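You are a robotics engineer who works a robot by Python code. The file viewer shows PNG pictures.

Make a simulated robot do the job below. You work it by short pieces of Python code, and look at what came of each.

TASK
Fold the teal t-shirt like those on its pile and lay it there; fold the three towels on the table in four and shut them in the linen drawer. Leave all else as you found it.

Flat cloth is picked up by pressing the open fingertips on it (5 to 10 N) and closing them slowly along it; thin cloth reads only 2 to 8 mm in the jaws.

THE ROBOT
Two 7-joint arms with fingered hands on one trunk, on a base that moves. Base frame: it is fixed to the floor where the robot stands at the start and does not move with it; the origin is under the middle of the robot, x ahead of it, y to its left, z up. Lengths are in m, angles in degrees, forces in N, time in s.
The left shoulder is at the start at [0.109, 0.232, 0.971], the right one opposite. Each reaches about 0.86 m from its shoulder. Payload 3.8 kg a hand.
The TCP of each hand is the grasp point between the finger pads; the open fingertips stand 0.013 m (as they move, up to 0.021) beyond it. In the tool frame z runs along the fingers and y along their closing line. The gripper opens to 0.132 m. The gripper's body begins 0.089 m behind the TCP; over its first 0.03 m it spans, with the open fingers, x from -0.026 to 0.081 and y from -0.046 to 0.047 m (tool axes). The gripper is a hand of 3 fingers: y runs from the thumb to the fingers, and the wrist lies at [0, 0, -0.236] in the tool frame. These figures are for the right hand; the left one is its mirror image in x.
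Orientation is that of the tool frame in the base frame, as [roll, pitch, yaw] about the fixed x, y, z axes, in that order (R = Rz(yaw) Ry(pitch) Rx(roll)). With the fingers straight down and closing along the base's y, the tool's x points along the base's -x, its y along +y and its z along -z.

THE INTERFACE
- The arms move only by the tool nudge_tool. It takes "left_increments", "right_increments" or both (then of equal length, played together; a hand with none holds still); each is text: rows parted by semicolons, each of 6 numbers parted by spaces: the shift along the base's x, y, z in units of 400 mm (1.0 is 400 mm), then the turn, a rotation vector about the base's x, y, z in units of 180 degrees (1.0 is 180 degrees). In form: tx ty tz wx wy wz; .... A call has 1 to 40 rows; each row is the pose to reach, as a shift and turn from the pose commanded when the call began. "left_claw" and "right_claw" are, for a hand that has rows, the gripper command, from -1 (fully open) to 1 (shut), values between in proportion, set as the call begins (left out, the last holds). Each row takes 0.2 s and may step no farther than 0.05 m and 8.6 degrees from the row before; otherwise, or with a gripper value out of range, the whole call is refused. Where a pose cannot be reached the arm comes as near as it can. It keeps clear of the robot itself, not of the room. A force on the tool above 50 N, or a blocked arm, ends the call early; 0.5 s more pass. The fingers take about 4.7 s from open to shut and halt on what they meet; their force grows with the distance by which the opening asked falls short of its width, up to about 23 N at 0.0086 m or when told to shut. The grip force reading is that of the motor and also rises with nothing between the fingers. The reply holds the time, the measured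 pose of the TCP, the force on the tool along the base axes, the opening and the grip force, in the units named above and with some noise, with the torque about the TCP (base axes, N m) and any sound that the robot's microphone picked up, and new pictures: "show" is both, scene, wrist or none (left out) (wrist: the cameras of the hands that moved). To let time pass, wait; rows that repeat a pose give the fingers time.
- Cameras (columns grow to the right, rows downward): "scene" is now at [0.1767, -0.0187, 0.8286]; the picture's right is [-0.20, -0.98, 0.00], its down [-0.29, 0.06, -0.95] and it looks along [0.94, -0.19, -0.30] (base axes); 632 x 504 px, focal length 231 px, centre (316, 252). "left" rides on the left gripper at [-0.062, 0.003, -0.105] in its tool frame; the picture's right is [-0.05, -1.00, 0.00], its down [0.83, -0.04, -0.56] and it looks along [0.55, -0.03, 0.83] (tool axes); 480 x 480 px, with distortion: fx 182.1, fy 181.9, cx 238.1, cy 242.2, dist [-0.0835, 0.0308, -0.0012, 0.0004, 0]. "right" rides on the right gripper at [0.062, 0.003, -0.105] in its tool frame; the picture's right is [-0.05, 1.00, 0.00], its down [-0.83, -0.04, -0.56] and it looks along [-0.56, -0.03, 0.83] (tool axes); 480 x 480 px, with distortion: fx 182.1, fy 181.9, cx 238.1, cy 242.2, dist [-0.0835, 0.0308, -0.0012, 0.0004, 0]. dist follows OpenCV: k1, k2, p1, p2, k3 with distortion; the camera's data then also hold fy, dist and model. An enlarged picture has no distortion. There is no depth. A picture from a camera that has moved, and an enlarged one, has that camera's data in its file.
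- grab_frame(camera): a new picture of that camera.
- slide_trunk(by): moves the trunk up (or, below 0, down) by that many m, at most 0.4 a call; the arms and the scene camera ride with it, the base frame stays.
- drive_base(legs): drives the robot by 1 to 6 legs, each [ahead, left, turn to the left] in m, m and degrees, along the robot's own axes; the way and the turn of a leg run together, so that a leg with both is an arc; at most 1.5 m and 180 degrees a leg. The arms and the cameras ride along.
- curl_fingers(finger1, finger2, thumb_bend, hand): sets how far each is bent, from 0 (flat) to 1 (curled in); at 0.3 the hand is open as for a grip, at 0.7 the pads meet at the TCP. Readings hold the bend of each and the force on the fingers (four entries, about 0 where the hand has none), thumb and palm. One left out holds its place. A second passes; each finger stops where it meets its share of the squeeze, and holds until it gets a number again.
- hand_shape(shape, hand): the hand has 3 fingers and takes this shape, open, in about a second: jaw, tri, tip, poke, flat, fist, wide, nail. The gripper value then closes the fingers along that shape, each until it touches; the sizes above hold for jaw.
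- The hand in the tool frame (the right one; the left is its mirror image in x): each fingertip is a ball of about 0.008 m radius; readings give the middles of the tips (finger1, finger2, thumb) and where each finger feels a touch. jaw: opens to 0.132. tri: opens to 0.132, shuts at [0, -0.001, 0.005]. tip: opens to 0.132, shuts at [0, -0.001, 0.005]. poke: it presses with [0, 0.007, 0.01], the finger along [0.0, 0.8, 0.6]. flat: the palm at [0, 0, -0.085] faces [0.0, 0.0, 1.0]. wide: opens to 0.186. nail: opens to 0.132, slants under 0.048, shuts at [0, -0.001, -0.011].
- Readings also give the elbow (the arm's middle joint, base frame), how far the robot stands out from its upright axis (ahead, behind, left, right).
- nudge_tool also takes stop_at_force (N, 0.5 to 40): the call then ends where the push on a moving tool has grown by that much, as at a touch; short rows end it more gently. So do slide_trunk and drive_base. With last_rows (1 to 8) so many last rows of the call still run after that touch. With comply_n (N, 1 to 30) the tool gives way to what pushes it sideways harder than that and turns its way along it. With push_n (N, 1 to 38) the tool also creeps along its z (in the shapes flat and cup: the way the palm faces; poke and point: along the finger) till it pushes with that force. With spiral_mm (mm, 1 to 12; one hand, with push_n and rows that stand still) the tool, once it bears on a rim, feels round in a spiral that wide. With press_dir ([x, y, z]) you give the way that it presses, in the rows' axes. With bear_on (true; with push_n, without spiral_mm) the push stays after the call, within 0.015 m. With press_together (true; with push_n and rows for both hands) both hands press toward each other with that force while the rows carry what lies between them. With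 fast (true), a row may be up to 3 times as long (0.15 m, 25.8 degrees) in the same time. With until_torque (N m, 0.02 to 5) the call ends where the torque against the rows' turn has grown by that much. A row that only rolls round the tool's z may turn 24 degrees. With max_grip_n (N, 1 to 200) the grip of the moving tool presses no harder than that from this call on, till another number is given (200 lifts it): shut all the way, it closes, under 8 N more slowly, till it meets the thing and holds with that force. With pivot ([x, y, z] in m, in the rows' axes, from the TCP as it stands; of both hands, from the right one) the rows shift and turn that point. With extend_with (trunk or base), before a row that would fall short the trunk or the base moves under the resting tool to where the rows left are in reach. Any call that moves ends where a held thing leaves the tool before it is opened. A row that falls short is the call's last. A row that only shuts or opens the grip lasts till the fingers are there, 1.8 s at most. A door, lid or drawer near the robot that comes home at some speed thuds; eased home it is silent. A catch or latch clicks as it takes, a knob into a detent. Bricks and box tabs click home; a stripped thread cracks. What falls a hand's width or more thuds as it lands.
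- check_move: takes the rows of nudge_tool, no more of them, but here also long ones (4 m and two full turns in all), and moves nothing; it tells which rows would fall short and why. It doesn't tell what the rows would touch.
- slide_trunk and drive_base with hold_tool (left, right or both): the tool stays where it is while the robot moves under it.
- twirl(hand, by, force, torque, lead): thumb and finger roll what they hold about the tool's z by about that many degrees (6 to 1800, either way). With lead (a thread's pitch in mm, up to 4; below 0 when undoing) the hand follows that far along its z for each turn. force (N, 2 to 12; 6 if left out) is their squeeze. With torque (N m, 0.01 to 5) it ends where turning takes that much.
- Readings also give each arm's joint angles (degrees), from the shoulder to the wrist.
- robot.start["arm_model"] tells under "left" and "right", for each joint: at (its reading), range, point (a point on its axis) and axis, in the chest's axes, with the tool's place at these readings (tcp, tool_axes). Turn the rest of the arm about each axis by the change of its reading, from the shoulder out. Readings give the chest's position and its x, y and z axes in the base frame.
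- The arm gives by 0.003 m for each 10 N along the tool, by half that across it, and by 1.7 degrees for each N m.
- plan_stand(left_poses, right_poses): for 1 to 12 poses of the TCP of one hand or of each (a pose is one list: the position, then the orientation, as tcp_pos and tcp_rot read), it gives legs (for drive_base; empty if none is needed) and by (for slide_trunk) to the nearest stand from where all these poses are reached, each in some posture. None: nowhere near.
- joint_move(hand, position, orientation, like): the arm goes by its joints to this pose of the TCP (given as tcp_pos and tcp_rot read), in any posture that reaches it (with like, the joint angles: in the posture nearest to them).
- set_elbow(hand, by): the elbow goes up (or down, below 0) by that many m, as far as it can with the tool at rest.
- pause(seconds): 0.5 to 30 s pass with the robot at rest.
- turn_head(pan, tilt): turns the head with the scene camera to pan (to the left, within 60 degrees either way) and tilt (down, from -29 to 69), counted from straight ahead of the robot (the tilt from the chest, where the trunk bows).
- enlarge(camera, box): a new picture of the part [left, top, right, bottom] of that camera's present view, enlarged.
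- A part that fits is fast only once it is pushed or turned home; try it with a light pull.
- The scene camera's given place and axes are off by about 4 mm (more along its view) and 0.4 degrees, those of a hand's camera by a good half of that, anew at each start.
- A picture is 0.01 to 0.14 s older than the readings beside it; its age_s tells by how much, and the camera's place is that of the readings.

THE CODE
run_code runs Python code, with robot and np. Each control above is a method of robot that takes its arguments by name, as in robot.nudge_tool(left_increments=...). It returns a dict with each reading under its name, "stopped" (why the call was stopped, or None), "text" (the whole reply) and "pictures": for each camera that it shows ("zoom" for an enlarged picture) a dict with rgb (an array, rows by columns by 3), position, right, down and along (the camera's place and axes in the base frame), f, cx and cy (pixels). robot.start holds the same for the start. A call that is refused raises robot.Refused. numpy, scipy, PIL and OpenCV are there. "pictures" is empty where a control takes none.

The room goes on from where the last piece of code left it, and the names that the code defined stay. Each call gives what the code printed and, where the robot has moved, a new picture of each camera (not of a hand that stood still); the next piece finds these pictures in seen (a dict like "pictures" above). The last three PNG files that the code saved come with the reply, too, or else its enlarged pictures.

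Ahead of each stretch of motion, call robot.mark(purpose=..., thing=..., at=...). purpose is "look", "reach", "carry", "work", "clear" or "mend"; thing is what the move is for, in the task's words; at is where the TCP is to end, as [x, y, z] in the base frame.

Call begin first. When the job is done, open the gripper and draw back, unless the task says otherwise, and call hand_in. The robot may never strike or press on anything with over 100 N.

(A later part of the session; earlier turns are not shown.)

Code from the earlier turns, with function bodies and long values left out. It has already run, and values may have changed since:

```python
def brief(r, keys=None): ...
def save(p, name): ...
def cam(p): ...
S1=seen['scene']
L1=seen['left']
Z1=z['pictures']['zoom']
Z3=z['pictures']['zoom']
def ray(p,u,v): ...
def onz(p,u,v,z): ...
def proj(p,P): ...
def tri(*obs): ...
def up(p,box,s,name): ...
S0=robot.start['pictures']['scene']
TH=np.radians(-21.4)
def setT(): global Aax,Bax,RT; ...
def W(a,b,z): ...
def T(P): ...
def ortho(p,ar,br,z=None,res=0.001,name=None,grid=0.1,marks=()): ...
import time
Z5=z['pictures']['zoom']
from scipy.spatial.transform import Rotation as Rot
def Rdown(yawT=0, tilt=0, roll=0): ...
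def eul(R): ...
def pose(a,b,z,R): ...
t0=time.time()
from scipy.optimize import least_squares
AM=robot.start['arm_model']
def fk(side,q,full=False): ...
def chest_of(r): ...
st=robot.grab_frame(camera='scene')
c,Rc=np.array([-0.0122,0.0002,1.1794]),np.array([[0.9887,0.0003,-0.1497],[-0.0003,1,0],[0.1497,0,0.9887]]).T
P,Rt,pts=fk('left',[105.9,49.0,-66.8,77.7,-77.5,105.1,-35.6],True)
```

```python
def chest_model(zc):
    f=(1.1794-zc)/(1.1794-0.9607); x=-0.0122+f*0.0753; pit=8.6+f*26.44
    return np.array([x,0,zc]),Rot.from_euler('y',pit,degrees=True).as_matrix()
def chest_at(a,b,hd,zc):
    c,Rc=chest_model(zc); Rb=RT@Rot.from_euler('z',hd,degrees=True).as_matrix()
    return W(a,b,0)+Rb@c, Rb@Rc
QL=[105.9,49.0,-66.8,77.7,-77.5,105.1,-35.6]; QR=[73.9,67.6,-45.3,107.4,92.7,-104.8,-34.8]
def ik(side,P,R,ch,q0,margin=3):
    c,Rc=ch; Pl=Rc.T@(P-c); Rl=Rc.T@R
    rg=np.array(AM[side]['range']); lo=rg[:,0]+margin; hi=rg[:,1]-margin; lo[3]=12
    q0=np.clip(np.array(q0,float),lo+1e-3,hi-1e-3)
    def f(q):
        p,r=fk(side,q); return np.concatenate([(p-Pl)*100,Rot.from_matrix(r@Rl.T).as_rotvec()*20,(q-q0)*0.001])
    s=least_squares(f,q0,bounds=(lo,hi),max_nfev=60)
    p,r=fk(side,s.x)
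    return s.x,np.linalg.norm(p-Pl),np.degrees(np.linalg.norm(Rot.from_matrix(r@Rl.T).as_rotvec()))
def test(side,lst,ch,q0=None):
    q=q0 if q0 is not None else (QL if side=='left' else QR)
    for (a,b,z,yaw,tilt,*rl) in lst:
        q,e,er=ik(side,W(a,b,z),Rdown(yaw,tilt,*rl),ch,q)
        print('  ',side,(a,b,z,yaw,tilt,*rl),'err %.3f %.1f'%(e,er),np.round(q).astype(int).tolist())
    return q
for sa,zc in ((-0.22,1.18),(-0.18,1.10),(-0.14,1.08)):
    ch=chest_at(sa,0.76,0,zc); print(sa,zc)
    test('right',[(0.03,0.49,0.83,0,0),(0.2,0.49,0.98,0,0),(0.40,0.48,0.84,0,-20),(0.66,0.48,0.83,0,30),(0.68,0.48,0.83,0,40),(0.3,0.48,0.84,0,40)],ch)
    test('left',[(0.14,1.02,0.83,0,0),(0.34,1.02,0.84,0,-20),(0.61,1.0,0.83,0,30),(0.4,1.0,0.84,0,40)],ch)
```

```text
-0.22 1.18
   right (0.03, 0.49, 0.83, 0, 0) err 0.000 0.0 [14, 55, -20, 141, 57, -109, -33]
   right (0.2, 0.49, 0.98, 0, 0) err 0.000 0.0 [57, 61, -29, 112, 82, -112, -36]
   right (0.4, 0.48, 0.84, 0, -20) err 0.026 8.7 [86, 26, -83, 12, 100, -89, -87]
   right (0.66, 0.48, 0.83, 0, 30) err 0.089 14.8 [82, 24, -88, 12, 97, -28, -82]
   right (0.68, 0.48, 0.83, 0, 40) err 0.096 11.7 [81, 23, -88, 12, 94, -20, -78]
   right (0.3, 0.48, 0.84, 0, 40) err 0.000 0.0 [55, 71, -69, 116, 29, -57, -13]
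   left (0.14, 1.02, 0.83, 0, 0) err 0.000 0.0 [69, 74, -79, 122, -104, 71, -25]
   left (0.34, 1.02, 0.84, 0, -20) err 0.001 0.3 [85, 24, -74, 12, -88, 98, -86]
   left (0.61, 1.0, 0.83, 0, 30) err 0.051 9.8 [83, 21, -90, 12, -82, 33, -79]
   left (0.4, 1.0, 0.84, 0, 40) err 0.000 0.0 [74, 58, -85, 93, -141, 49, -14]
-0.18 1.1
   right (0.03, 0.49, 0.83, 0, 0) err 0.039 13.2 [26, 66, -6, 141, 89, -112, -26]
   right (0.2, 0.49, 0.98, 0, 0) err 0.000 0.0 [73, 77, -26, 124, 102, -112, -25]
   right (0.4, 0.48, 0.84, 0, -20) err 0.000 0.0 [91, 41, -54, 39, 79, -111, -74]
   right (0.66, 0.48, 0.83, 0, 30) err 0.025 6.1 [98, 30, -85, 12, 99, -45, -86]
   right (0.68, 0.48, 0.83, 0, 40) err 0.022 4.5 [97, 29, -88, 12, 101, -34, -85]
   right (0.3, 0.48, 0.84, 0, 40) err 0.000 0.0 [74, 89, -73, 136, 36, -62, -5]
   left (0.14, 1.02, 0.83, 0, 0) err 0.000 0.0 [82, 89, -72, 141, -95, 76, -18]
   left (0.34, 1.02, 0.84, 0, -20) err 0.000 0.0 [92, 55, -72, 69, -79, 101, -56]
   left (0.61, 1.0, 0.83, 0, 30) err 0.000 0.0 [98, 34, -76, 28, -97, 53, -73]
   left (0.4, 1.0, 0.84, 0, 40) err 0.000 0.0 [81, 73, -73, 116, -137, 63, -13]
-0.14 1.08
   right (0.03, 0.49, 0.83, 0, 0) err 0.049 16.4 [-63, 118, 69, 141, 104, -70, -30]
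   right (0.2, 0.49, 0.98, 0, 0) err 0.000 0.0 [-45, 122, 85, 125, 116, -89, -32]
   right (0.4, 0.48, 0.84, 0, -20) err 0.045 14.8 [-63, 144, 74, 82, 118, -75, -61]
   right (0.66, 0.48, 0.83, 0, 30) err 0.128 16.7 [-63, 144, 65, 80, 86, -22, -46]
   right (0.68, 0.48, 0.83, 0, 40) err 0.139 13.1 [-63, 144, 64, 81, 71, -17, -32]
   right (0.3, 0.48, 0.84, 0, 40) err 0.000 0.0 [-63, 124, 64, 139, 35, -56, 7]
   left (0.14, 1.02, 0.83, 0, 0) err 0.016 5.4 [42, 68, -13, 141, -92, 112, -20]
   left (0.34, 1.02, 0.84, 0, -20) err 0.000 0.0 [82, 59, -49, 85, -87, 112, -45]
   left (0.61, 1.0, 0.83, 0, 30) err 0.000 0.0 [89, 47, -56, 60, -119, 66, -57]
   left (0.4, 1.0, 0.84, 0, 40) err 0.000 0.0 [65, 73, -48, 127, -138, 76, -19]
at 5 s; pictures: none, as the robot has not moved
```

```python
print(T(onz(S1,58,250,0)),T(onz(S1,0,262,0)), T(onz(S0,632,368,0)),T(onz(S0,437,232,0)))
from scipy.spatial.transform import Slerp
from scipy.interpolate import PchipInterpolator
LAST={}
def upd(r):
    for k,v in r.items():
        if k not in('pictures','text'): LAST[k]=v
    return r
def Rof(rot): return Rot.from_euler('xyz',rot,degrees=True).as_matrix()
def cur(side): return np.array(LAST[side+'_tcp_pos'],float),Rof(LAST[side+'_tcp_rot'])
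def baseT():
    x,y,h=LAST['robot x, y, heading']; t=T([x,y,0]); return t[0],t[1],h-np.degrees(TH)
def show(r=None):
    if r is not None: print('t',r.get('t'),'stopped:',r.get('stopped'), {k:r[k] for k in r if 'sound' in k or 'hear' in k})
    for s in('left','right'):
        P,R=cur(s); zt=RT.T@R[:,2]; yt=RT.T@R[:,1]
        print(' ',s,'T',T(P).round(4),'z',zt.round(2),'y',yt.round(2),'F',(RT.T@np.array(LAST[s+'_contact_force'])).round(1),'w',LAST[s+'_gripper_width'],'g',LAST[s+'_grasp_force'],'ff',LAST[s+'_finger forces'],'q',np.round(LAST[s+'_joint angles']).astype(int).tolist())
    print('  base',np.round(baseT(),3),'chest',LAST['chest position'],'trunk',LAST['trunk travel left (down, up)'])
def leg_to(a,b,hd,frm=None):
    a0,b0,h0=frm or baseT(); d=np.array([a-a0,b-b0]); h=np.radians(h0)
    d=np.array([[np.cos(h),np.sin(h)],[-np.sin(h),np.cos(h)]])@d; th=np.radians(hd-h0)
    if abs(th)>1e-4:
        V=np.array([[np.sin(th),-(1-np.cos(th))],[1-np.cos(th),np.sin(th)]])/th; d=np.linalg.solve(V,d)
    return [round(float(d[0]),4),round(float(d[1]),4),round(float(hd-h0),2)]
LAST['robot x, y, heading']=[-0.0005,-0.0011,0.2]
print(leg_to(-0.23,0.76,0))
```

```text
[-0.79395177  2.71487481  0.        ] [-1.15319035  2.73649855  0.        ] [ 1.01779224 -1.6029228   0.        ] [ 3.98561532e+00 -1.65710009e+00  1.11022302e-16]
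[0.2283, 1.1026, -21.6]
at 5 s; pictures: none, as the robot has not moved
```

```python
robot.mark(purpose="reach", thing="teal t-shirt", at=W(0.21,0.505,1.024).round(3).tolist())
t0=time.time()
r=upd(robot.drive_base(legs=[leg_to(-0.23,0.76,0)])); show(r)
r=upd(robot.turn_head(pan=0,tilt=42)); print(time.time()-t0)
S2=r['pictures']['scene']
L2=robot.grab_frame(camera='left')['pictures']['left']; R2=robot.grab_frame(camera='right')['pictures']['right']
ortho(S2,(-0.1,0.8),(-0.1,1.2),name='a.png'); ortho(L2,(-0.1,0.8),(-0.1,1.2),name='b.png'); ortho(R2,(-0.1,0.8),(-0.1,1.2),name='c.png');
```

```text
t 14.9 stopped: None {}
  left T [0.2484 0.9374 1.1305] z [-0.01  0.   -1.  ] y [-0.04  1.    0.  ] F [ 0.1 -0.4  0. ] w 0.1319 g 0.1 ff [0.0, 0.1, 0.0, 0.1, 0.1, 0.1] q [106, 49, -67, 78, -78, 105, -36]
  right T [0.1898 0.546  1.0246] z [-0. -0. -1.] y [-0.04  1.   -0.  ] F [ 0.  -0.1  0.3] w 0.1319 g 0.1 ff [0.0, 0.0, 0.1, 0.1, 0.0, 0.0] q [74, 68, -45, 108, 93, -105, -35]
  base [-0.255  0.781  2.2  ] chest [0.3974, 1.0704, 1.1792] trunk [-0.476, 0.006]
10.35443115234375
at 16 s; pictures: scene, right, left, a.png, b.png, c.png
```

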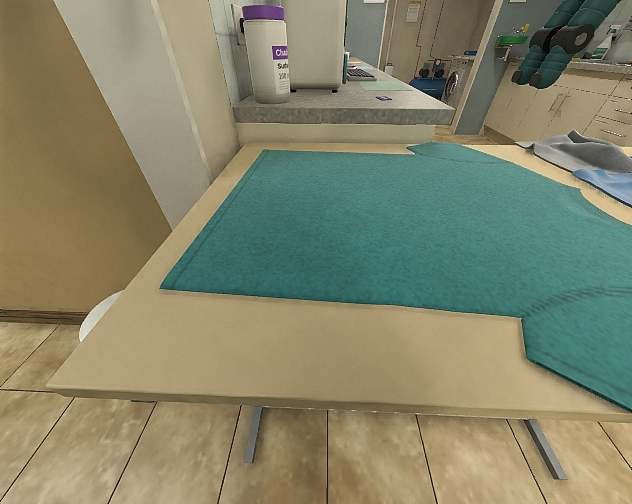

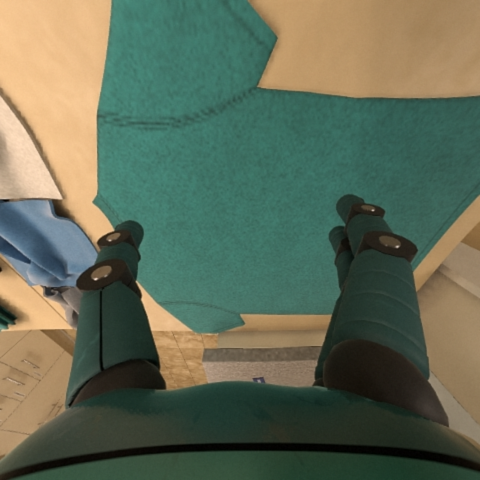

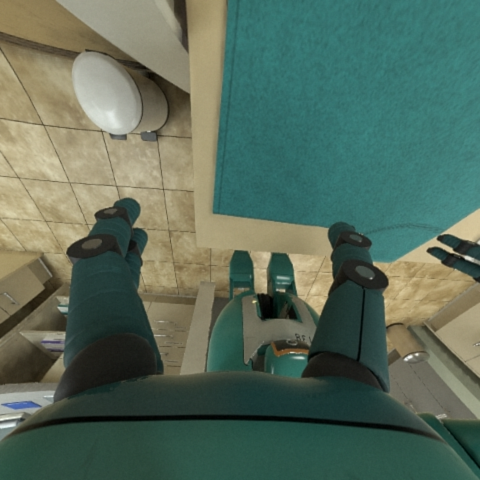

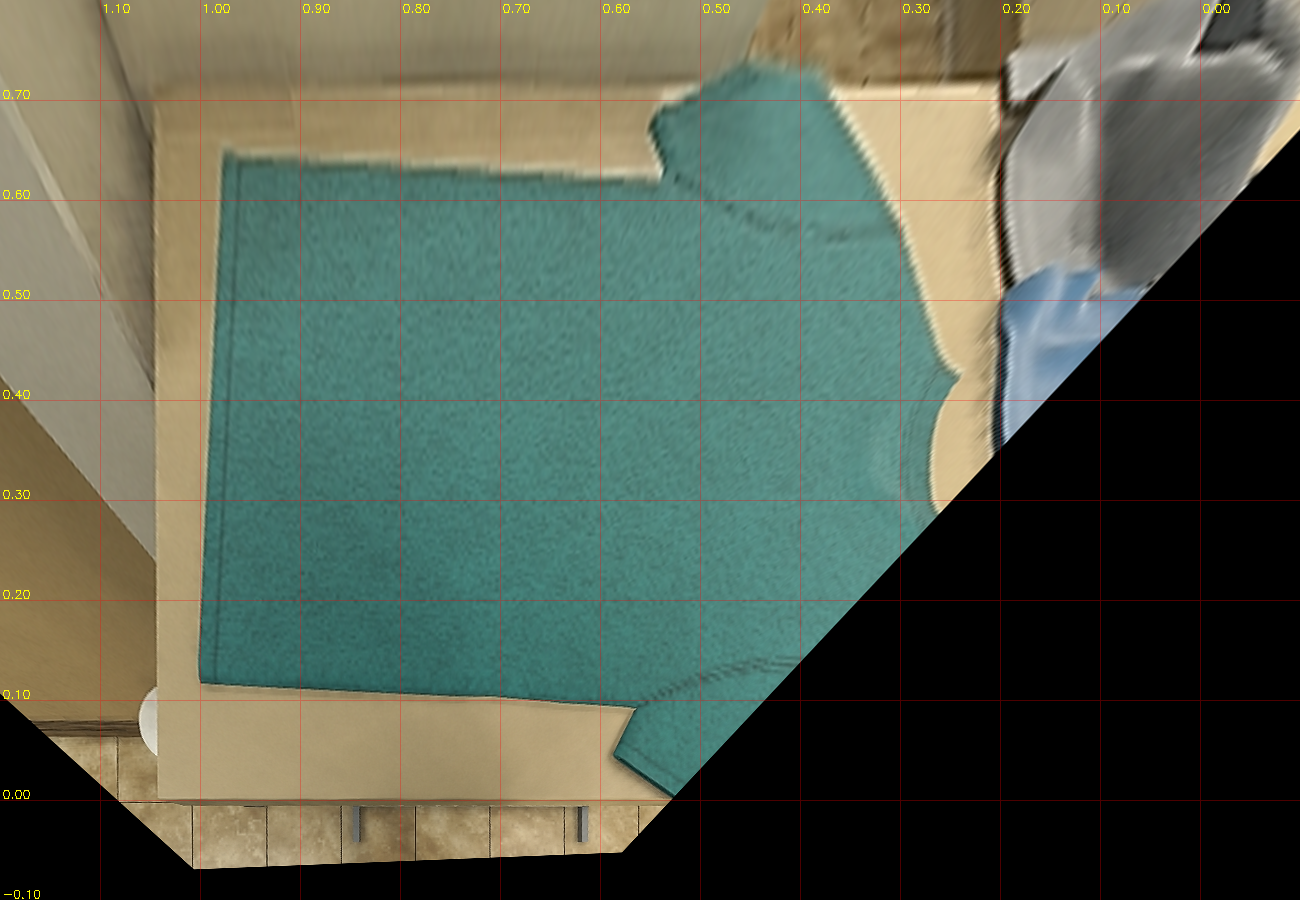

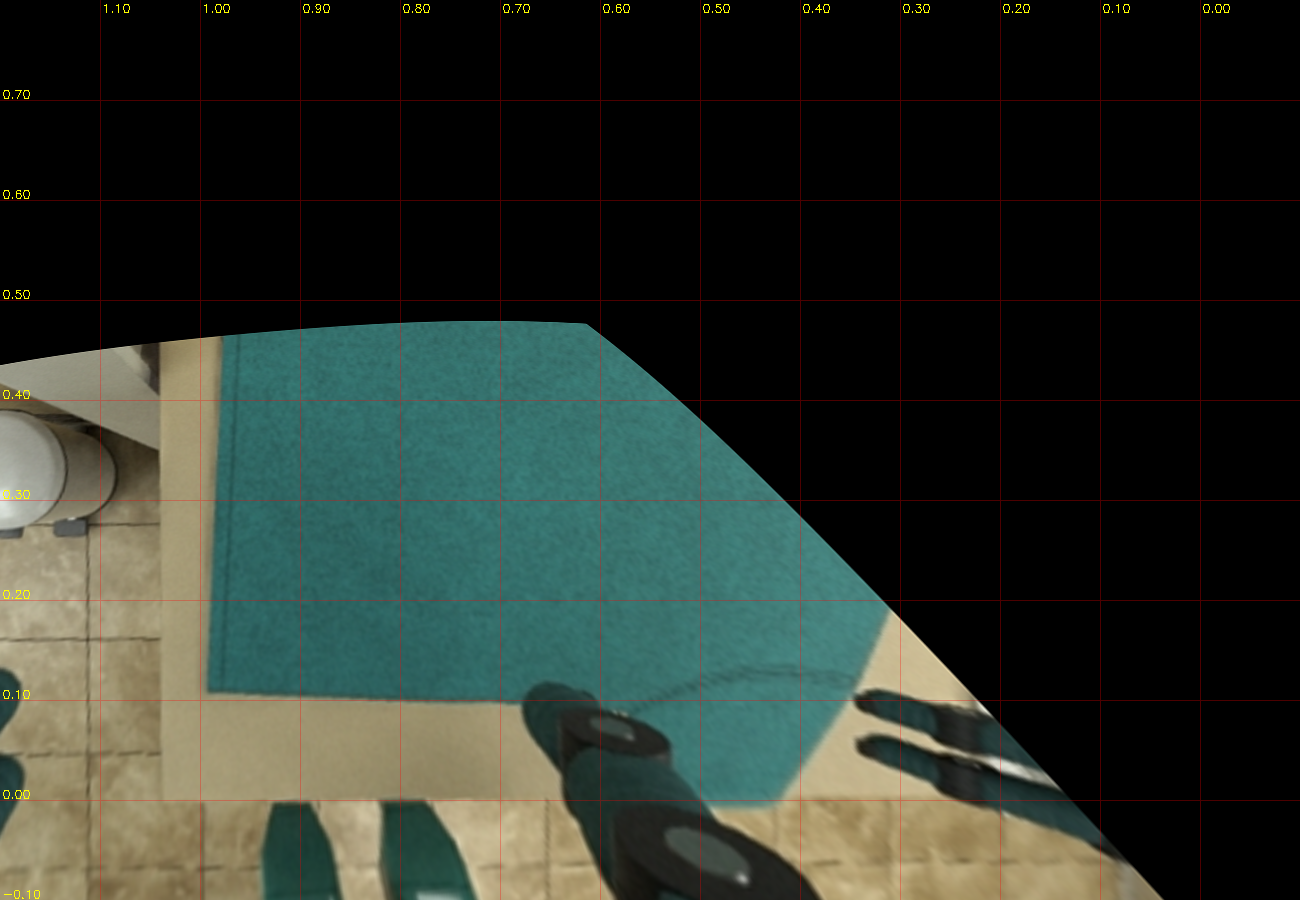

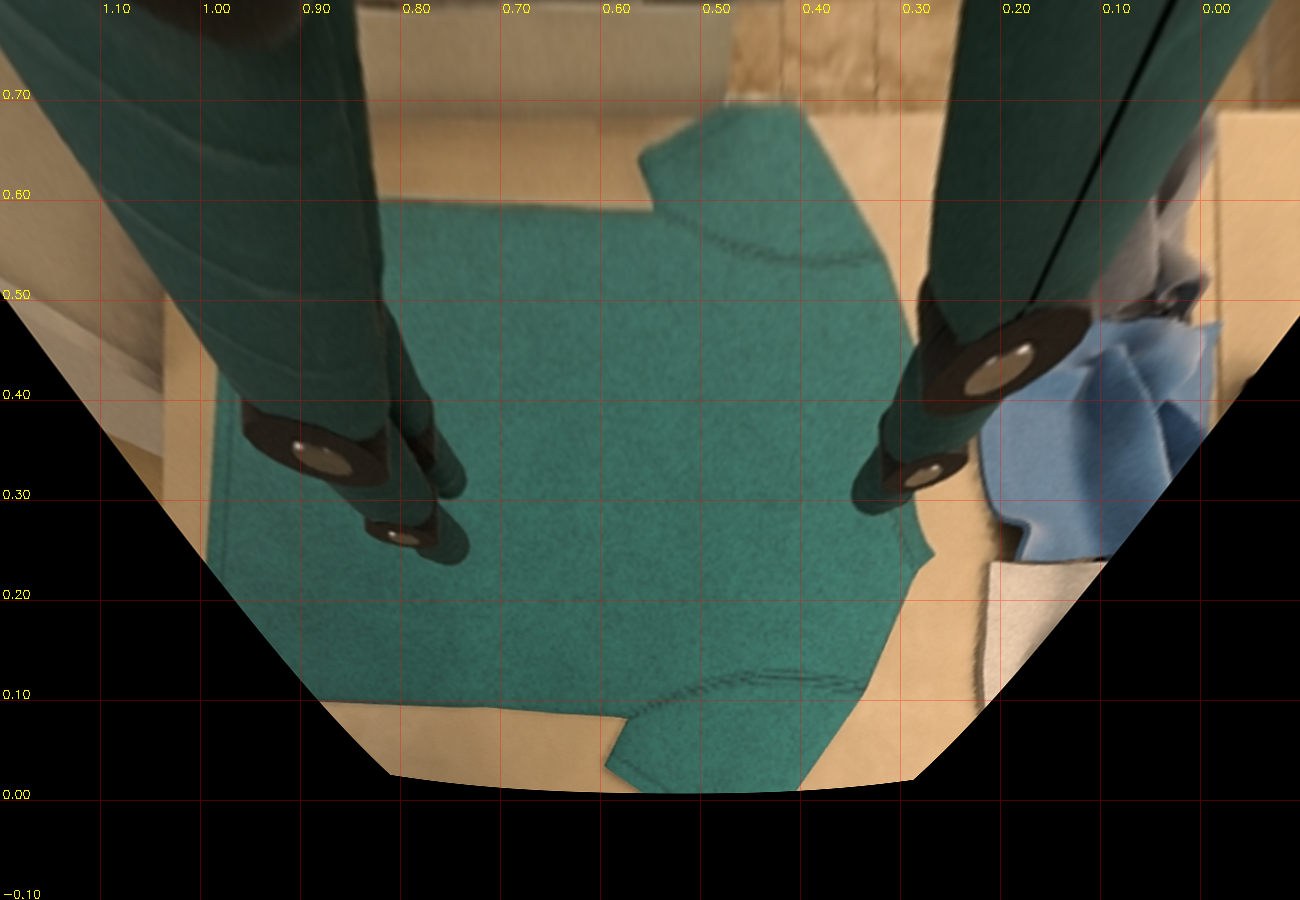

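```python
for n,obs in dict(hemN=((S2,160,288.5),(L2,213,212),(Z1,103,126)),hemN2=((S2,160,288.5),(L2,213,212)),pitN=((S2,521,318),(R2,258,87)),pitN3=((S2,521,318),(R2,258,87),(Z1,152,183)),cuffN=((S2,527,359),(R2,277,38)),pitF=((S2,414,153),(R2,240,314)),hemF=((S2,263,150),(Z1,334,97)),tabNL=((S2,47,387),(L2,197,246),(Z1,31,132)),tabNL2=((S2,47,387),(L2,197,246)),neckN=((R2,93,201),(L1,58,15),(Z1,373,216)),neckF=((S2,580,188),(Z1,474,192)),tabFL=((S2,244,143),(Z1,345,93)),counter=((S2,455,109),(Z1,528,84))).items():
    X,e=tri(*obs); print(n,T(X).round(3),e)
# wall: floor line in left picture
print([T(onz(L2,u,v,0)).round(2) for u,v in ((5,38),(70,60),(150,75))])
print([T(onz(S2,u,v,0)).round(2) for u,v in ((0,322),(80,325))])
z=robot.enlarge(camera='left',box=[60,0,260,200]); save(z['pictures']['zoom'],'a.png')
```

```text
hemN [0.113 0.991 0.819] [0.0024, 0.0024, 0.0025]
hemN2 [0.113 0.992 0.816] [0.0012, 0.0012]
pitN [0.084 0.574 0.82 ] [0.0007, 0.0007]
pitN3 [0.084 0.574 0.82 ] [0.0007, 0.0007, 0.0002]
cuffN [0.039 0.595 0.82 ] [0.0012, 0.0012]
pitF [0.583 0.552 0.822] [0.0051, 0.0051]
hemF [0.601 0.966 0.824] [0.0017, 0.0017]
tabNL [1.000e-03 1.035e+00 8.160e-01] [0.0017, 0.0028, 0.003]
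tabNL2 [1.000e-03 1.036e+00 8.120e-01] [0.0008, 0.0008]
neckN [0.242 0.277 0.823] [0.003, 0.0026, 0.0049]
neckF [0.399 0.267 0.822] [0.0001, 0.0001]
tabFL [0.677 1.042 0.817] [0.0, 0.0]
counter [0.681 0.442 0.909] [0.0013, 0.0013]
[array([0.51, 2.06, 0.  ]), array([0.49, 1.82, 0.  ]), array([ 0.48,  1.43, -0.  ])]
[array([0.5 , 2.41, 0.  ]), array([0.5 , 1.99, 0.  ])]
at 16 s; pictures: a.png
```

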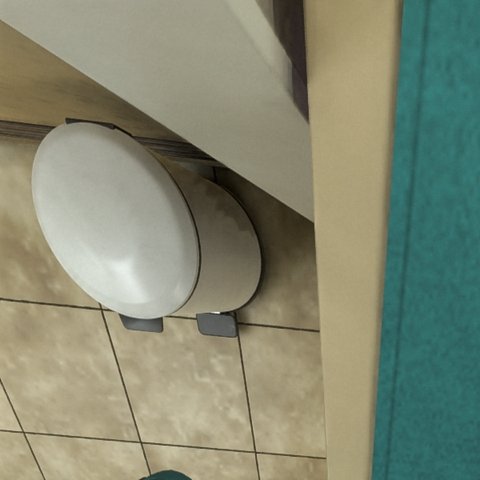

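```python
def vert(*obs):
    A=np.zeros((2,2));b=np.zeros(2)
    for p,u,v in obs:
        o,d=ray(p,u,v); d=d[:2]/np.linalg.norm(d[:2]); M=np.eye(2)-np.outer(d,d);A+=M;b+=M@o[:2]
    X=np.linalg.solve(A,b); return T([X[0],X[1],0]).round(3)
print(vert((S2,90,115),(Z1,206,55)),vert((S2,90,115),(L2,120,46)))
print(vert((S2,175,90),(Z1,235,55)),vert((S2,175,90),(L2,176,25)))
ZT=0.815
ortho(S2,(-0.1,0.8),(0.1,1.1),z=0.821,name='a.png'); ortho(R2,(-0.1,0.8),(0.1,1.1),z=0.821,name='b.png'); ortho(Z1,(-0.1,0.8),(-0.1,1.1),z=0.821,name='c.png');
```

```text
[0.414 1.235 0.   ] [0.451 1.27  0.   ]
[0.416 1.058 0.   ] [0.458 1.081 0.   ]
at 16 s; pictures: a.png, b.png, c.png
```

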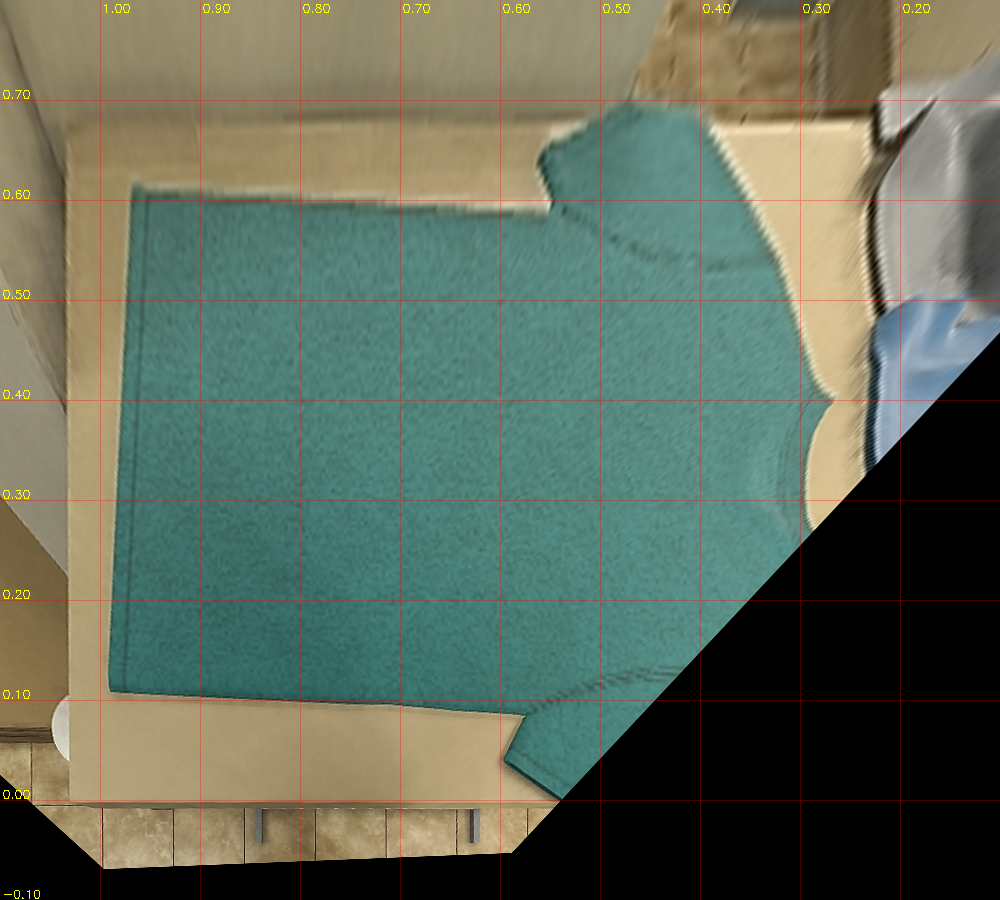

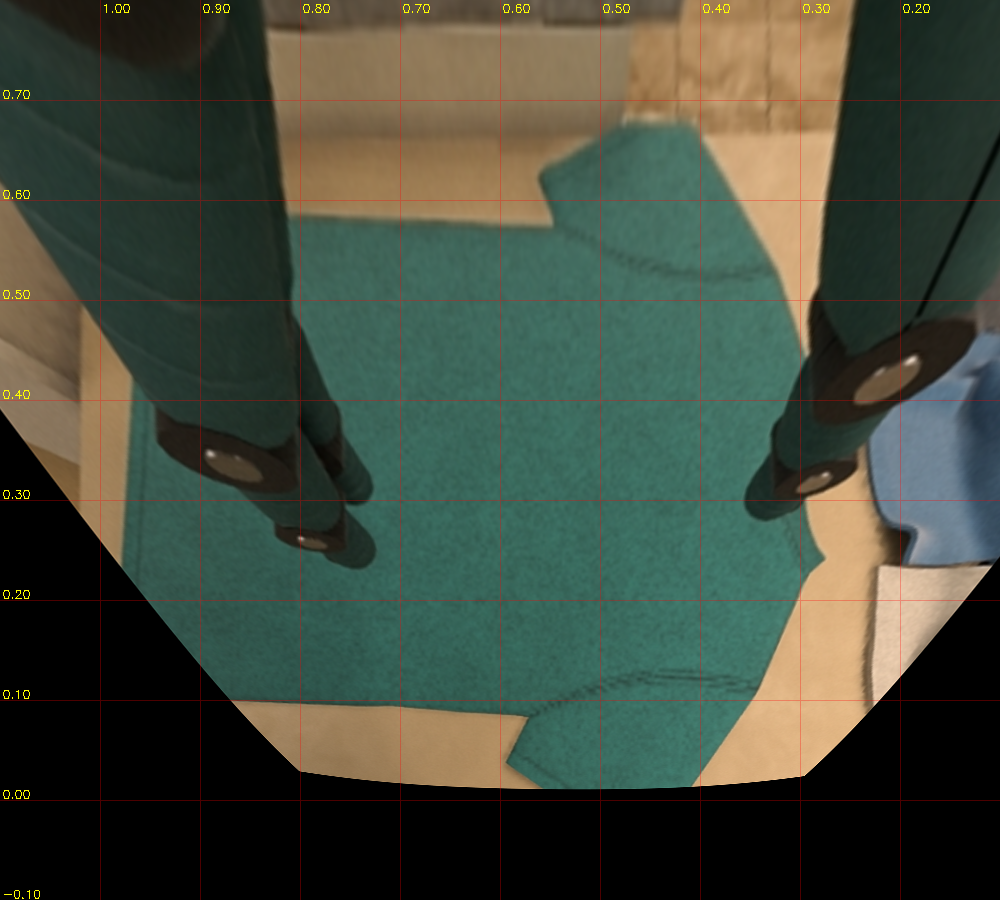

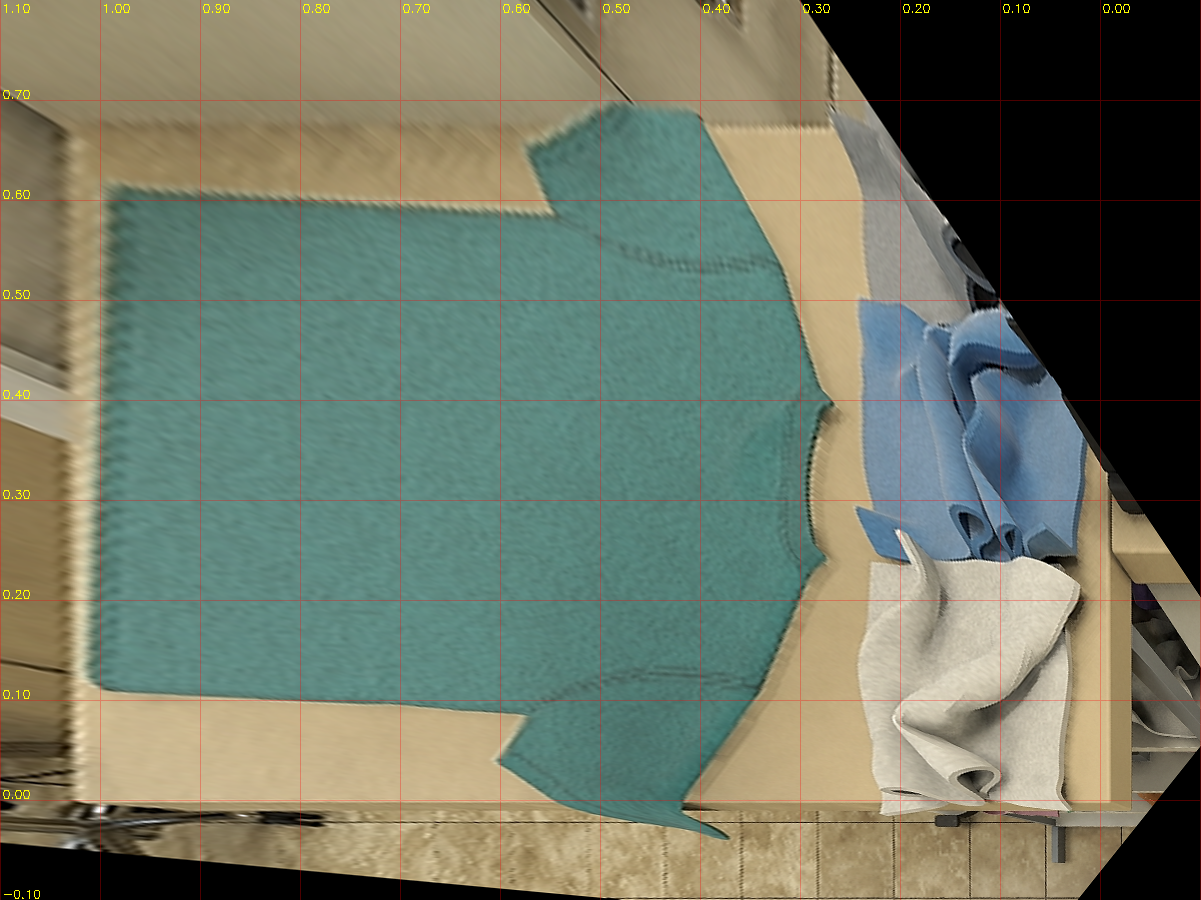

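```python
ba=baseT(); print(ba)
for zc in (1.18,1.12,1.08,1.04):
    ch=chest_at(*ba,zc); print(zc)
    test('right',[(0.02,0.47,0.88,-3,0),(0.02,0.47,0.83,-3,0),(0.1,0.465,0.95,-3,0),(0.2,0.46,0.98,-3,-10),(0.30,0.455,0.93,-3,-20),(0.36,0.45,0.85,-3,-25),(0.39,0.45,0.90,-3,-15)],ch)
    test('left',[(0.13,0.95,0.83,-3,0),(0.22,0.95,0.92,-3,-10),(0.31,0.94,0.85,-3,-30)],ch)
```

```text
(np.float64(-0.2553953065908681), np.float64(0.7815988788191527), np.float64(2.1999999999999993))
1.18
   right (0.02, 0.47, 0.88, -3, 0) err 0.000 0.0 [37, 94, -44, 141, 79, -75, -24]
   right (0.02, 0.47, 0.83, -3, 0) err 0.000 0.0 [33, 88, -49, 138, 70, -73, -24]
   right (0.1, 0.465, 0.95, -3, 0) err 0.000 0.0 [50, 88, -39, 127, 92, -88, -33]
   right (0.2, 0.46, 0.98, -3, -10) err 0.000 0.0 [67, 70, -46, 93, 94, -106, -47]
   right (0.3, 0.455, 0.93, -3, -20) err 0.000 0.0 [82, 45, -58, 38, 84, -110, -76]
   right (0.36, 0.45, 0.85, -3, -25) err 0.031 10.3 [85, 32, -86, 12, 103, -93, -89]
   right (0.39, 0.45, 0.9, -3, -15) err 0.023 7.8 [90, 34, -88, 12, 105, -90, -89]
   left (0.13, 0.95, 0.83, -3, 0) err 0.000 0.0 [74, 55, -78, 113, -104, 78, -20]
   left (0.22, 0.95, 0.92, -3, -10) err 0.000 0.0 [85, 46, -71, 83, -86, 94, -41]
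   left (0.31, 0.94, 0.85, -3, -30) err 0.025 8.5 [90, 13, -89, 12, -72, 99, -79]
1.12
   right (0.02, 0.47, 0.88, -3, 0) err 0.000 0.1 [-58, 111, 65, 141, 93, -69, -27]
   right (0.02, 0.47, 0.83, -3, 0) err 0.000 0.0 [-63, 116, 57, 140, 83, -60, -23]
   right (0.1, 0.465, 0.95, -3, 0) err 0.000 0.0 [-51, 118, 70, 124, 107, -78, -38]
   right (0.2, 0.46, 0.98, -3, -10) err 0.000 0.0 [-56, 137, 72, 88, 119, -89, -56]
   right (0.3, 0.455, 0.93, -3, -20) err 0.041 13.7 [-63, 144, 70, 72, 123, -82, -67]
   right (0.36, 0.45, 0.85, -3, -25) err 0.085 26.5 [-63, 144, 59, 75, 126, -63, -70]
   right (0.39, 0.45, 0.9, -3, -15) err 0.074 23.2 [-63, 144, 65, 71, 121, -64, -69]
   left (0.13, 0.95, 0.83, -3, 0) err 0.000 0.0 [83, 61, -71, 121, -98, 85, -17]
   left (0.22, 0.95, 0.92, -3, -10) err 0.000 0.0 [95, 53, -66, 90, -82, 100, -36]
   left (0.31, 0.94, 0.85, -3, -30) err 0.012 3.9 [101, 16, -87, 12, -73, 108, -79]
1.08
   right (0.02, 0.47, 0.88, -3, 0) err 0.005 1.8 [-63, 106, 83, 141, 101, -78, -31]
   right (0.02, 0.47, 0.83, -3, 0) err 0.005 1.8 [-63, 109, 71, 141, 92, -69, -28]
   right (0.1, 0.465, 0.95, -3, 0) err 0.000 0.0 [-51, 114, 84, 124, 110, -88, -37]
   right (0.2, 0.46, 0.98, -3, -10) err 0.000 0.0 [-54, 133, 84, 89, 117, -98, -52]
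   right (0.3, 0.455, 0.93, -3, -20) err 0.029 9.7 [-63, 144, 84, 67, 117, -95, -65]
   right (0.36, 0.45, 0.85, -3, -25) err 0.066 21.8 [-63, 144, 71, 68, 122, -76, -70]
   right (0.39, 0.45, 0.9, -3, -15) err 0.058 19.3 [-63, 144, 79, 65, 115, -77, -69]
   left (0.13, 0.95, 0.83, -3, 0) err 0.000 0.0 [90, 65, -66, 126, -93, 89, -14]
   left (0.22, 0.95, 0.92, -3, -10) err 0.000 0.0 [102, 56, -62, 94, -79, 104, -33]
   left (0.31, 0.94, 0.85, -3, -30) err 0.004 1.3 [111, 18, -105, 12, -54, 112, -79]
1.04
   right (0.02, 0.47, 0.88, -3, 0) err 0.008 2.5 [-53, 101, 89, 141, 110, -87, -31]
   right (0.02, 0.47, 0.83, -3, 0) err 0.011 3.8 [-63, 104, 86, 141, 101, -77, -32]
   right (0.1, 0.465, 0.95, -3, 0) err 0.000 0.0 [-52, 111, 98, 124, 114, -96, -35]
   right (0.2, 0.46, 0.98, -3, -10) err 0.000 0.0 [-53, 130, 96, 89, 115, -107, -49]
   right (0.3, 0.455, 0.93, -3, -20) err 0.021 6.9 [-57, 144, 90, 63, 114, -104, -64]
   right (0.36, 0.45, 0.85, -3, -25) err 0.053 17.9 [-63, 144, 85, 63, 115, -89, -68]
   right (0.39, 0.45, 0.9, -3, -15) err 0.048 16.3 [-61, 144, 90, 61, 110, -88, -68]
   left (0.13, 0.95, 0.83, -3, 0) err 0.000 0.0 [98, 68, -61, 129, -87, 93, -12]
   left (0.22, 0.95, 0.92, -3, -10) err 0.000 0.0 [109, 58, -59, 95, -75, 109, -30]
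   left (0.31, 0.94, 0.85, -3, -30) err 0.000 0.0 [121, 28, -104, 28, -52, 112, -71]
at 16 s; pictures: none, as the robot has not moved
```

```python
from scipy.interpolate import CubicSpline
from scipy.spatial.transform import RotationSpline
def rowtxt(P0,R0,poses):
    out=[]
    for P,R in poses:
        d=(P-P0)/0.4; w=Rot.from_matrix(R@R0.T).as_rotvec()/np.pi
        out.append(' '.join('%.5f'%x for x in np.concatenate([d,w])))
    return '; '.join(out)
def plan(wps,vmax=0.04,wmax=7.0,nmin=2,start=None,ease=True):
    # wps: {side:[(P,R),...]} equal counts; returns {side:[(P,R) per row]}
    sides=list(wps); pts={s:[(start or {}).get(s) or cur(s)]+list(wps[s]) for s in sides}
    n=len(pts[sides[0]]); seg=[]
    for i in range(n-1):
        seg.append(max(max(np.linalg.norm(pts[s][i+1][0]-pts[s][i][0])/vmax,np.degrees(Rot.from_matrix(pts[s][i+1][1]@pts[s][i][1].T).magnitude())/wmax,0.2) for s in sides))
    u=np.concatenate([[0],np.cumsum(seg)]); fs={}
    for s in sides:
        Ps=np.array([T(p) for p,_ in pts[s]]); fs[s]=(PchipInterpolator(u,Ps),Slerp(u,Rot.from_matrix([r for _,r in pts[s]])))
    N=max(nmin,int(np.ceil(u[-1])))
    while True:
        if ease and N>=4:
            v=np.ones(N); v[0]=v[-1]=0.45; v[1]=v[-2]=0.8
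        else: v=np.ones(N)
        uu=np.minimum(np.cumsum(v)/v.sum()*u[-1],u[-1]); res={}; ok=True
        for s in sides:
            res[s]=[(W(*fs[s][0](x)),fs[s][1](x).as_matrix()) for x in uu]
            prev=pts[s][0]
            for p in res[s]:
                if np.linalg.norm(p[0]-prev[0])>min(0.049,vmax*1.15) or np.degrees(Rot.from_matrix(p[1]@prev[1].T).magnitude())>min(8.4,wmax*1.15): ok=False
                prev=p
        if ok: return res
        N+=1
def wp(a,b,z,yaw=0,tilt=0,roll=0): return (W(a,b,z),Rdown(yaw,tilt,roll))
def claw(w): return float(np.clip(1-w/0.066,-1,1))
def check(wps,**kw):
    res=plan(wps,**kw); args={s+'_increments':rowtxt(*cur(s),res[s]) for s in res}
    r=robot.check_move(**args); print(len(list(res.values())[0]),'rows:',r['text']); return r
def go(wps,vmax=0.04,wmax=7.0,lw=None,rw=None,nmin=2,hold=0,quiet=False,**kw):
    res=plan(wps,vmax=vmax,wmax=wmax,nmin=nmin)
    for s in res: res[s]+= [res[s][-1]]*hold
    assert len(list(res.values())[0])<=40, len(list(res.values())[0])
    args={s+'_increments':rowtxt(*cur(s),res[s]) for s in res}
    if lw is not None: args['left_claw']=claw(lw)
    if rw is not None: args['right_claw']=claw(rw)
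    r=upd(robot.nudge_tool(**args,**kw))
    extra=[l for l in r['text'].split('\n') if not any(l.startswith(k+':') for k in STD)]
    if extra: print('EXTRA',extra)
    if not quiet: show(r)
    return r
STD=[k for k in robot.start if k not in('text','pictures','stopped')]
def mark(p,th,a,b,z): robot.mark(purpose=p,thing=th,at=W(a,b,z).round(3).tolist())
def grab(c): return robot.grab_frame(camera=c)['pictures'][c]
mark('reach','teal t-shirt',0.022,0.47,0.87)
r=upd(robot.slide_trunk(by=-0.05)); show(r)
wps={'left':[wp(0.15,0.945,0.95,-3),wp(0.132,0.945,0.875,-3)],'right':[wp(0.05,0.48,0.93,-3),wp(0.024,0.47,0.875,-3)]}
check(wps)
```

```text
t 17.5 stopped: None {}
  left T [0.248  0.9382 1.0818] z [-0.01  0.   -1.  ] y [-0.04  1.    0.  ] F [-0.1 -0.3 -0.3] w 0.1319 g 0.0 ff [0.1, 0.0, 0.0, 0.0, 0.0, 0.0] q [110, 53, -55, 88, -81, 112, -27]
  right T [0.1895 0.5465 0.9764] z [-0.  0. -1.] y [-0.04  1.    0.  ] F [0.2 0.3 0.4] w 0.1319 g 0.0 ff [0.0, 0.1, 0.1, 0.0, 0.0, 0.1] q [76, 70, -32, 116, 93, -111, -29]
  base [-0.255  0.782  2.2  ] chest [0.4301, 1.0596, 1.1293] trunk [-0.426, 0.056]
7 rows: every row is in reach
left fingertips at the last pose, as now bent (base frame): [[0.87, 1.137, 0.869], [0.849, 1.147, 0.869], [0.798, 1.006, 0.869]]
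right fingertips at the last pose, as now bent (base frame): [[0.575, 0.744, 0.868], [0.597, 0.734, 0.868], [0.524, 0.603, 0.869]]
at 17 s; pictures: scene, right, left
```

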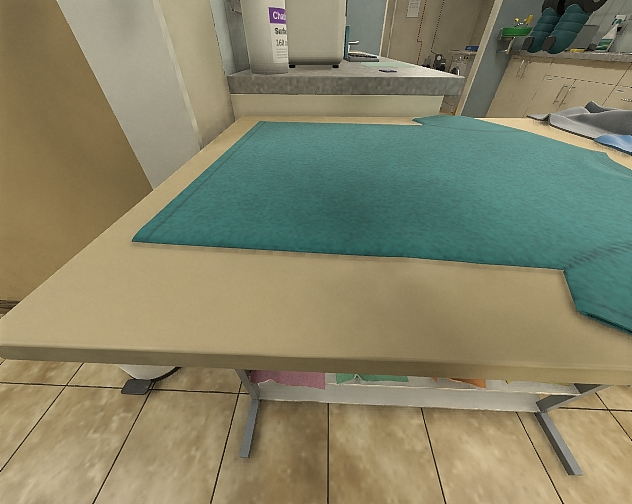

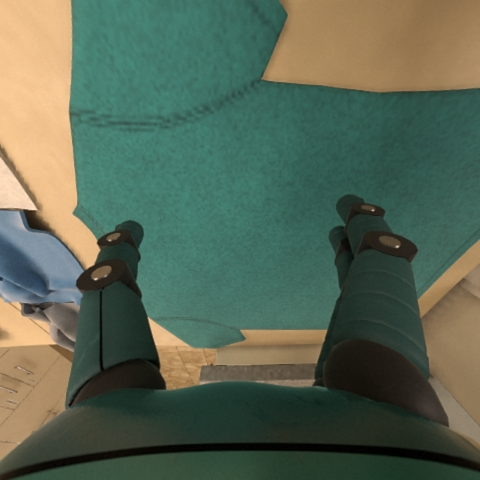

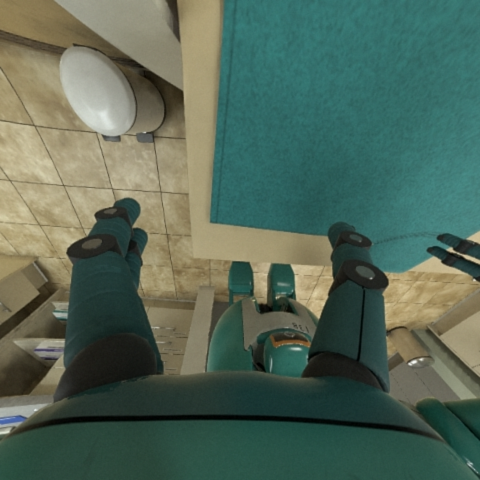

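```python
mark('reach','teal t-shirt',0.024,0.47,0.855)
wps={'left':[wp(0.15,0.94,0.94,-3),wp(0.132,0.94,0.855,-3)],'right':[wp(0.05,0.48,0.915,-3),wp(0.024,0.47,0.855,-3)]}
r=go(wps,lw=0.06,rw=0.06,vmax=0.03)
print(r['left_fingertips'],r['right_fingertips'],r['left_elbow'],r['right_elbow'])
```

```text
EXTRA ["left joints allow a turn about the tool's z of: [160.0, -180.0]", "right joints allow a turn about the tool's z of: [190.0, -140.0]"]
t 20.2 stopped: None {}
  left T [0.1325 0.9394 0.8537] z [-0. -0. -1.] y [ 0.05  1.   -0.  ] F [ 0.1 -0.2  0.7] w 0.0597 g 0.1 ff [0.1, 0.0, 0.1, 0.1, 0.0, 0.0] q [92, 62, -73, 124, -96, 84, -12]
  right T [0.0247 0.4699 0.8532] z [ 0. -0. -1.] y [ 0.05  1.   -0.  ] F [0.3 0.1 0.1] w 0.0602 g 0.1 ff [0.0, 0.0, 0.0, 0.0, 0.1, 0.0] q [-13, 112, 16, 144, 87, -63, -24]
  base [-0.255  0.782  2.2  ] chest [0.4308, 1.0592, 1.1289] trunk [-0.426, 0.056]
[[-0.0127, 0.0385, 0.0059], [0.0118, 0.0375, 0.0052], [0.0003, -0.0383, 0.0039]] [[0.0112, 0.0386, 0.0051], [-0.0118, 0.0379, 0.005], [0.0002, -0.0393, 0.0046]] [0.8601, 1.3652, 1.122] [0.337, 0.5189, 1.2261]
at 20 s; pictures: scene, right, left
```

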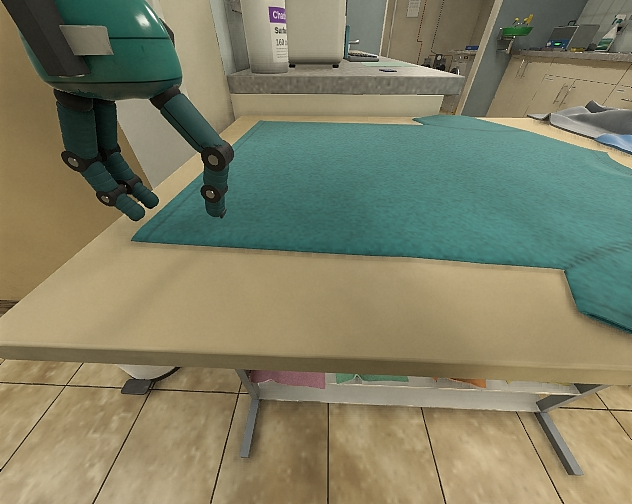

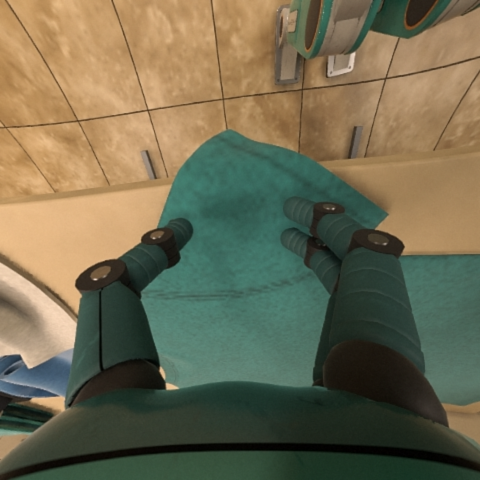

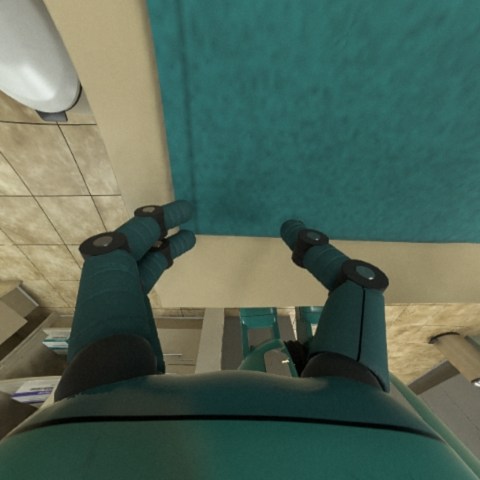

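```python
def tips(side):
    P,R=cur(side); return [T(P+R@np.array(t)) for t in LAST[side+'_fingertips']]
ortho(seen['left'],(0.0,0.3),(0.8,1.1),z=0.821,res=0.0005,name='a.png',grid=0.05,marks=[t[:2] for t in tips('left')])
ortho(seen['right'],(-0.1,0.2),(0.32,0.62),z=0.821,res=0.0005,name='b.png',grid=0.05,marks=[t[:2] for t in tips('right')]);
def arc(a0,b0,a1,b1,z0,z1,h,t0,t1,yaw=-3,n=6):
    out=[]
    for i in range(1,n+1):
        th=np.pi*i/n; f=(1-np.cos(th))/2
        out.append(wp(a0+(a1-a0)*f,b0+(b1-b0)*f,z0+(z1-z0)*f+h*np.sin(th),yaw,t0+(t1-t0)*i/n))
    return out
for tl in (-20,-10,0):
    check({'left':arc(0.132,0.94,0.30,0.931,0.835,0.85,0.07,0,-25),'right':arc(0.024,0.47,0.355,0.453,0.835,0.85,0.13,0,tl)})
```

```text
12 rows: right hand would fall short: row 8, 9, 10, 11, 12 (row 8: joint 1, 2 at its end (1 is at the shoulder); short by 0.01 m and 1.0 degrees; the last pose is in reach with the trunk moved by -0.05 m; with extend_with the robot looks for a place from which the rows are in reach)
left fingertips at the last pose, as now bent (base frame): [[1.004, 1.032, 0.84], [0.984, 1.041, 0.85], [0.962, 0.966, 0.846]]
right fingertips at the last pose, as now bent (base frame): [[0.86, 0.575, 0.849], [0.881, 0.566, 0.841], [0.839, 0.5, 0.846]]
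12 rows: right hand would fall short: row 9, 10, 11, 12 (row 9: joint 1, 2 at its end (1 is at the shoulder); short by 0.027 m and 1.0 degrees; another posture of the arm reaches the last pose; with extend_with the robot looks for a place from which the rows are in reach)
left fingertips at the last pose, as now bent (base frame): [[1.004, 1.032, 0.84], [0.984, 1.041, 0.85], [0.962, 0.966, 0.846]]
right fingertips at the last pose, as now bent (base frame): [[0.861, 0.575, 0.847], [0.882, 0.565, 0.843], [0.84, 0.5, 0.846]]
12 rows: right hand would fall short: row 10, 11, 12 (row 10: joint 1, 2 at its end (1 is at the shoulder); short by 0.031 m and 0.0 degrees; another posture of the arm reaches the last pose; with extend_with the robot looks for a place from which the rows are in reach)
left fingertips at the last pose, as now bent (base frame): [[1.004, 1.032, 0.84], [0.984, 1.041, 0.85], [0.962, 0.966, 0.846]]
right fingertips at the last pose, as now bent (base frame): [[0.861, 0.575, 0.845], [0.883, 0.565, 0.845], [0.84, 0.5, 0.846]]
at 20 s; pictures: scene, a.png, b.png
```

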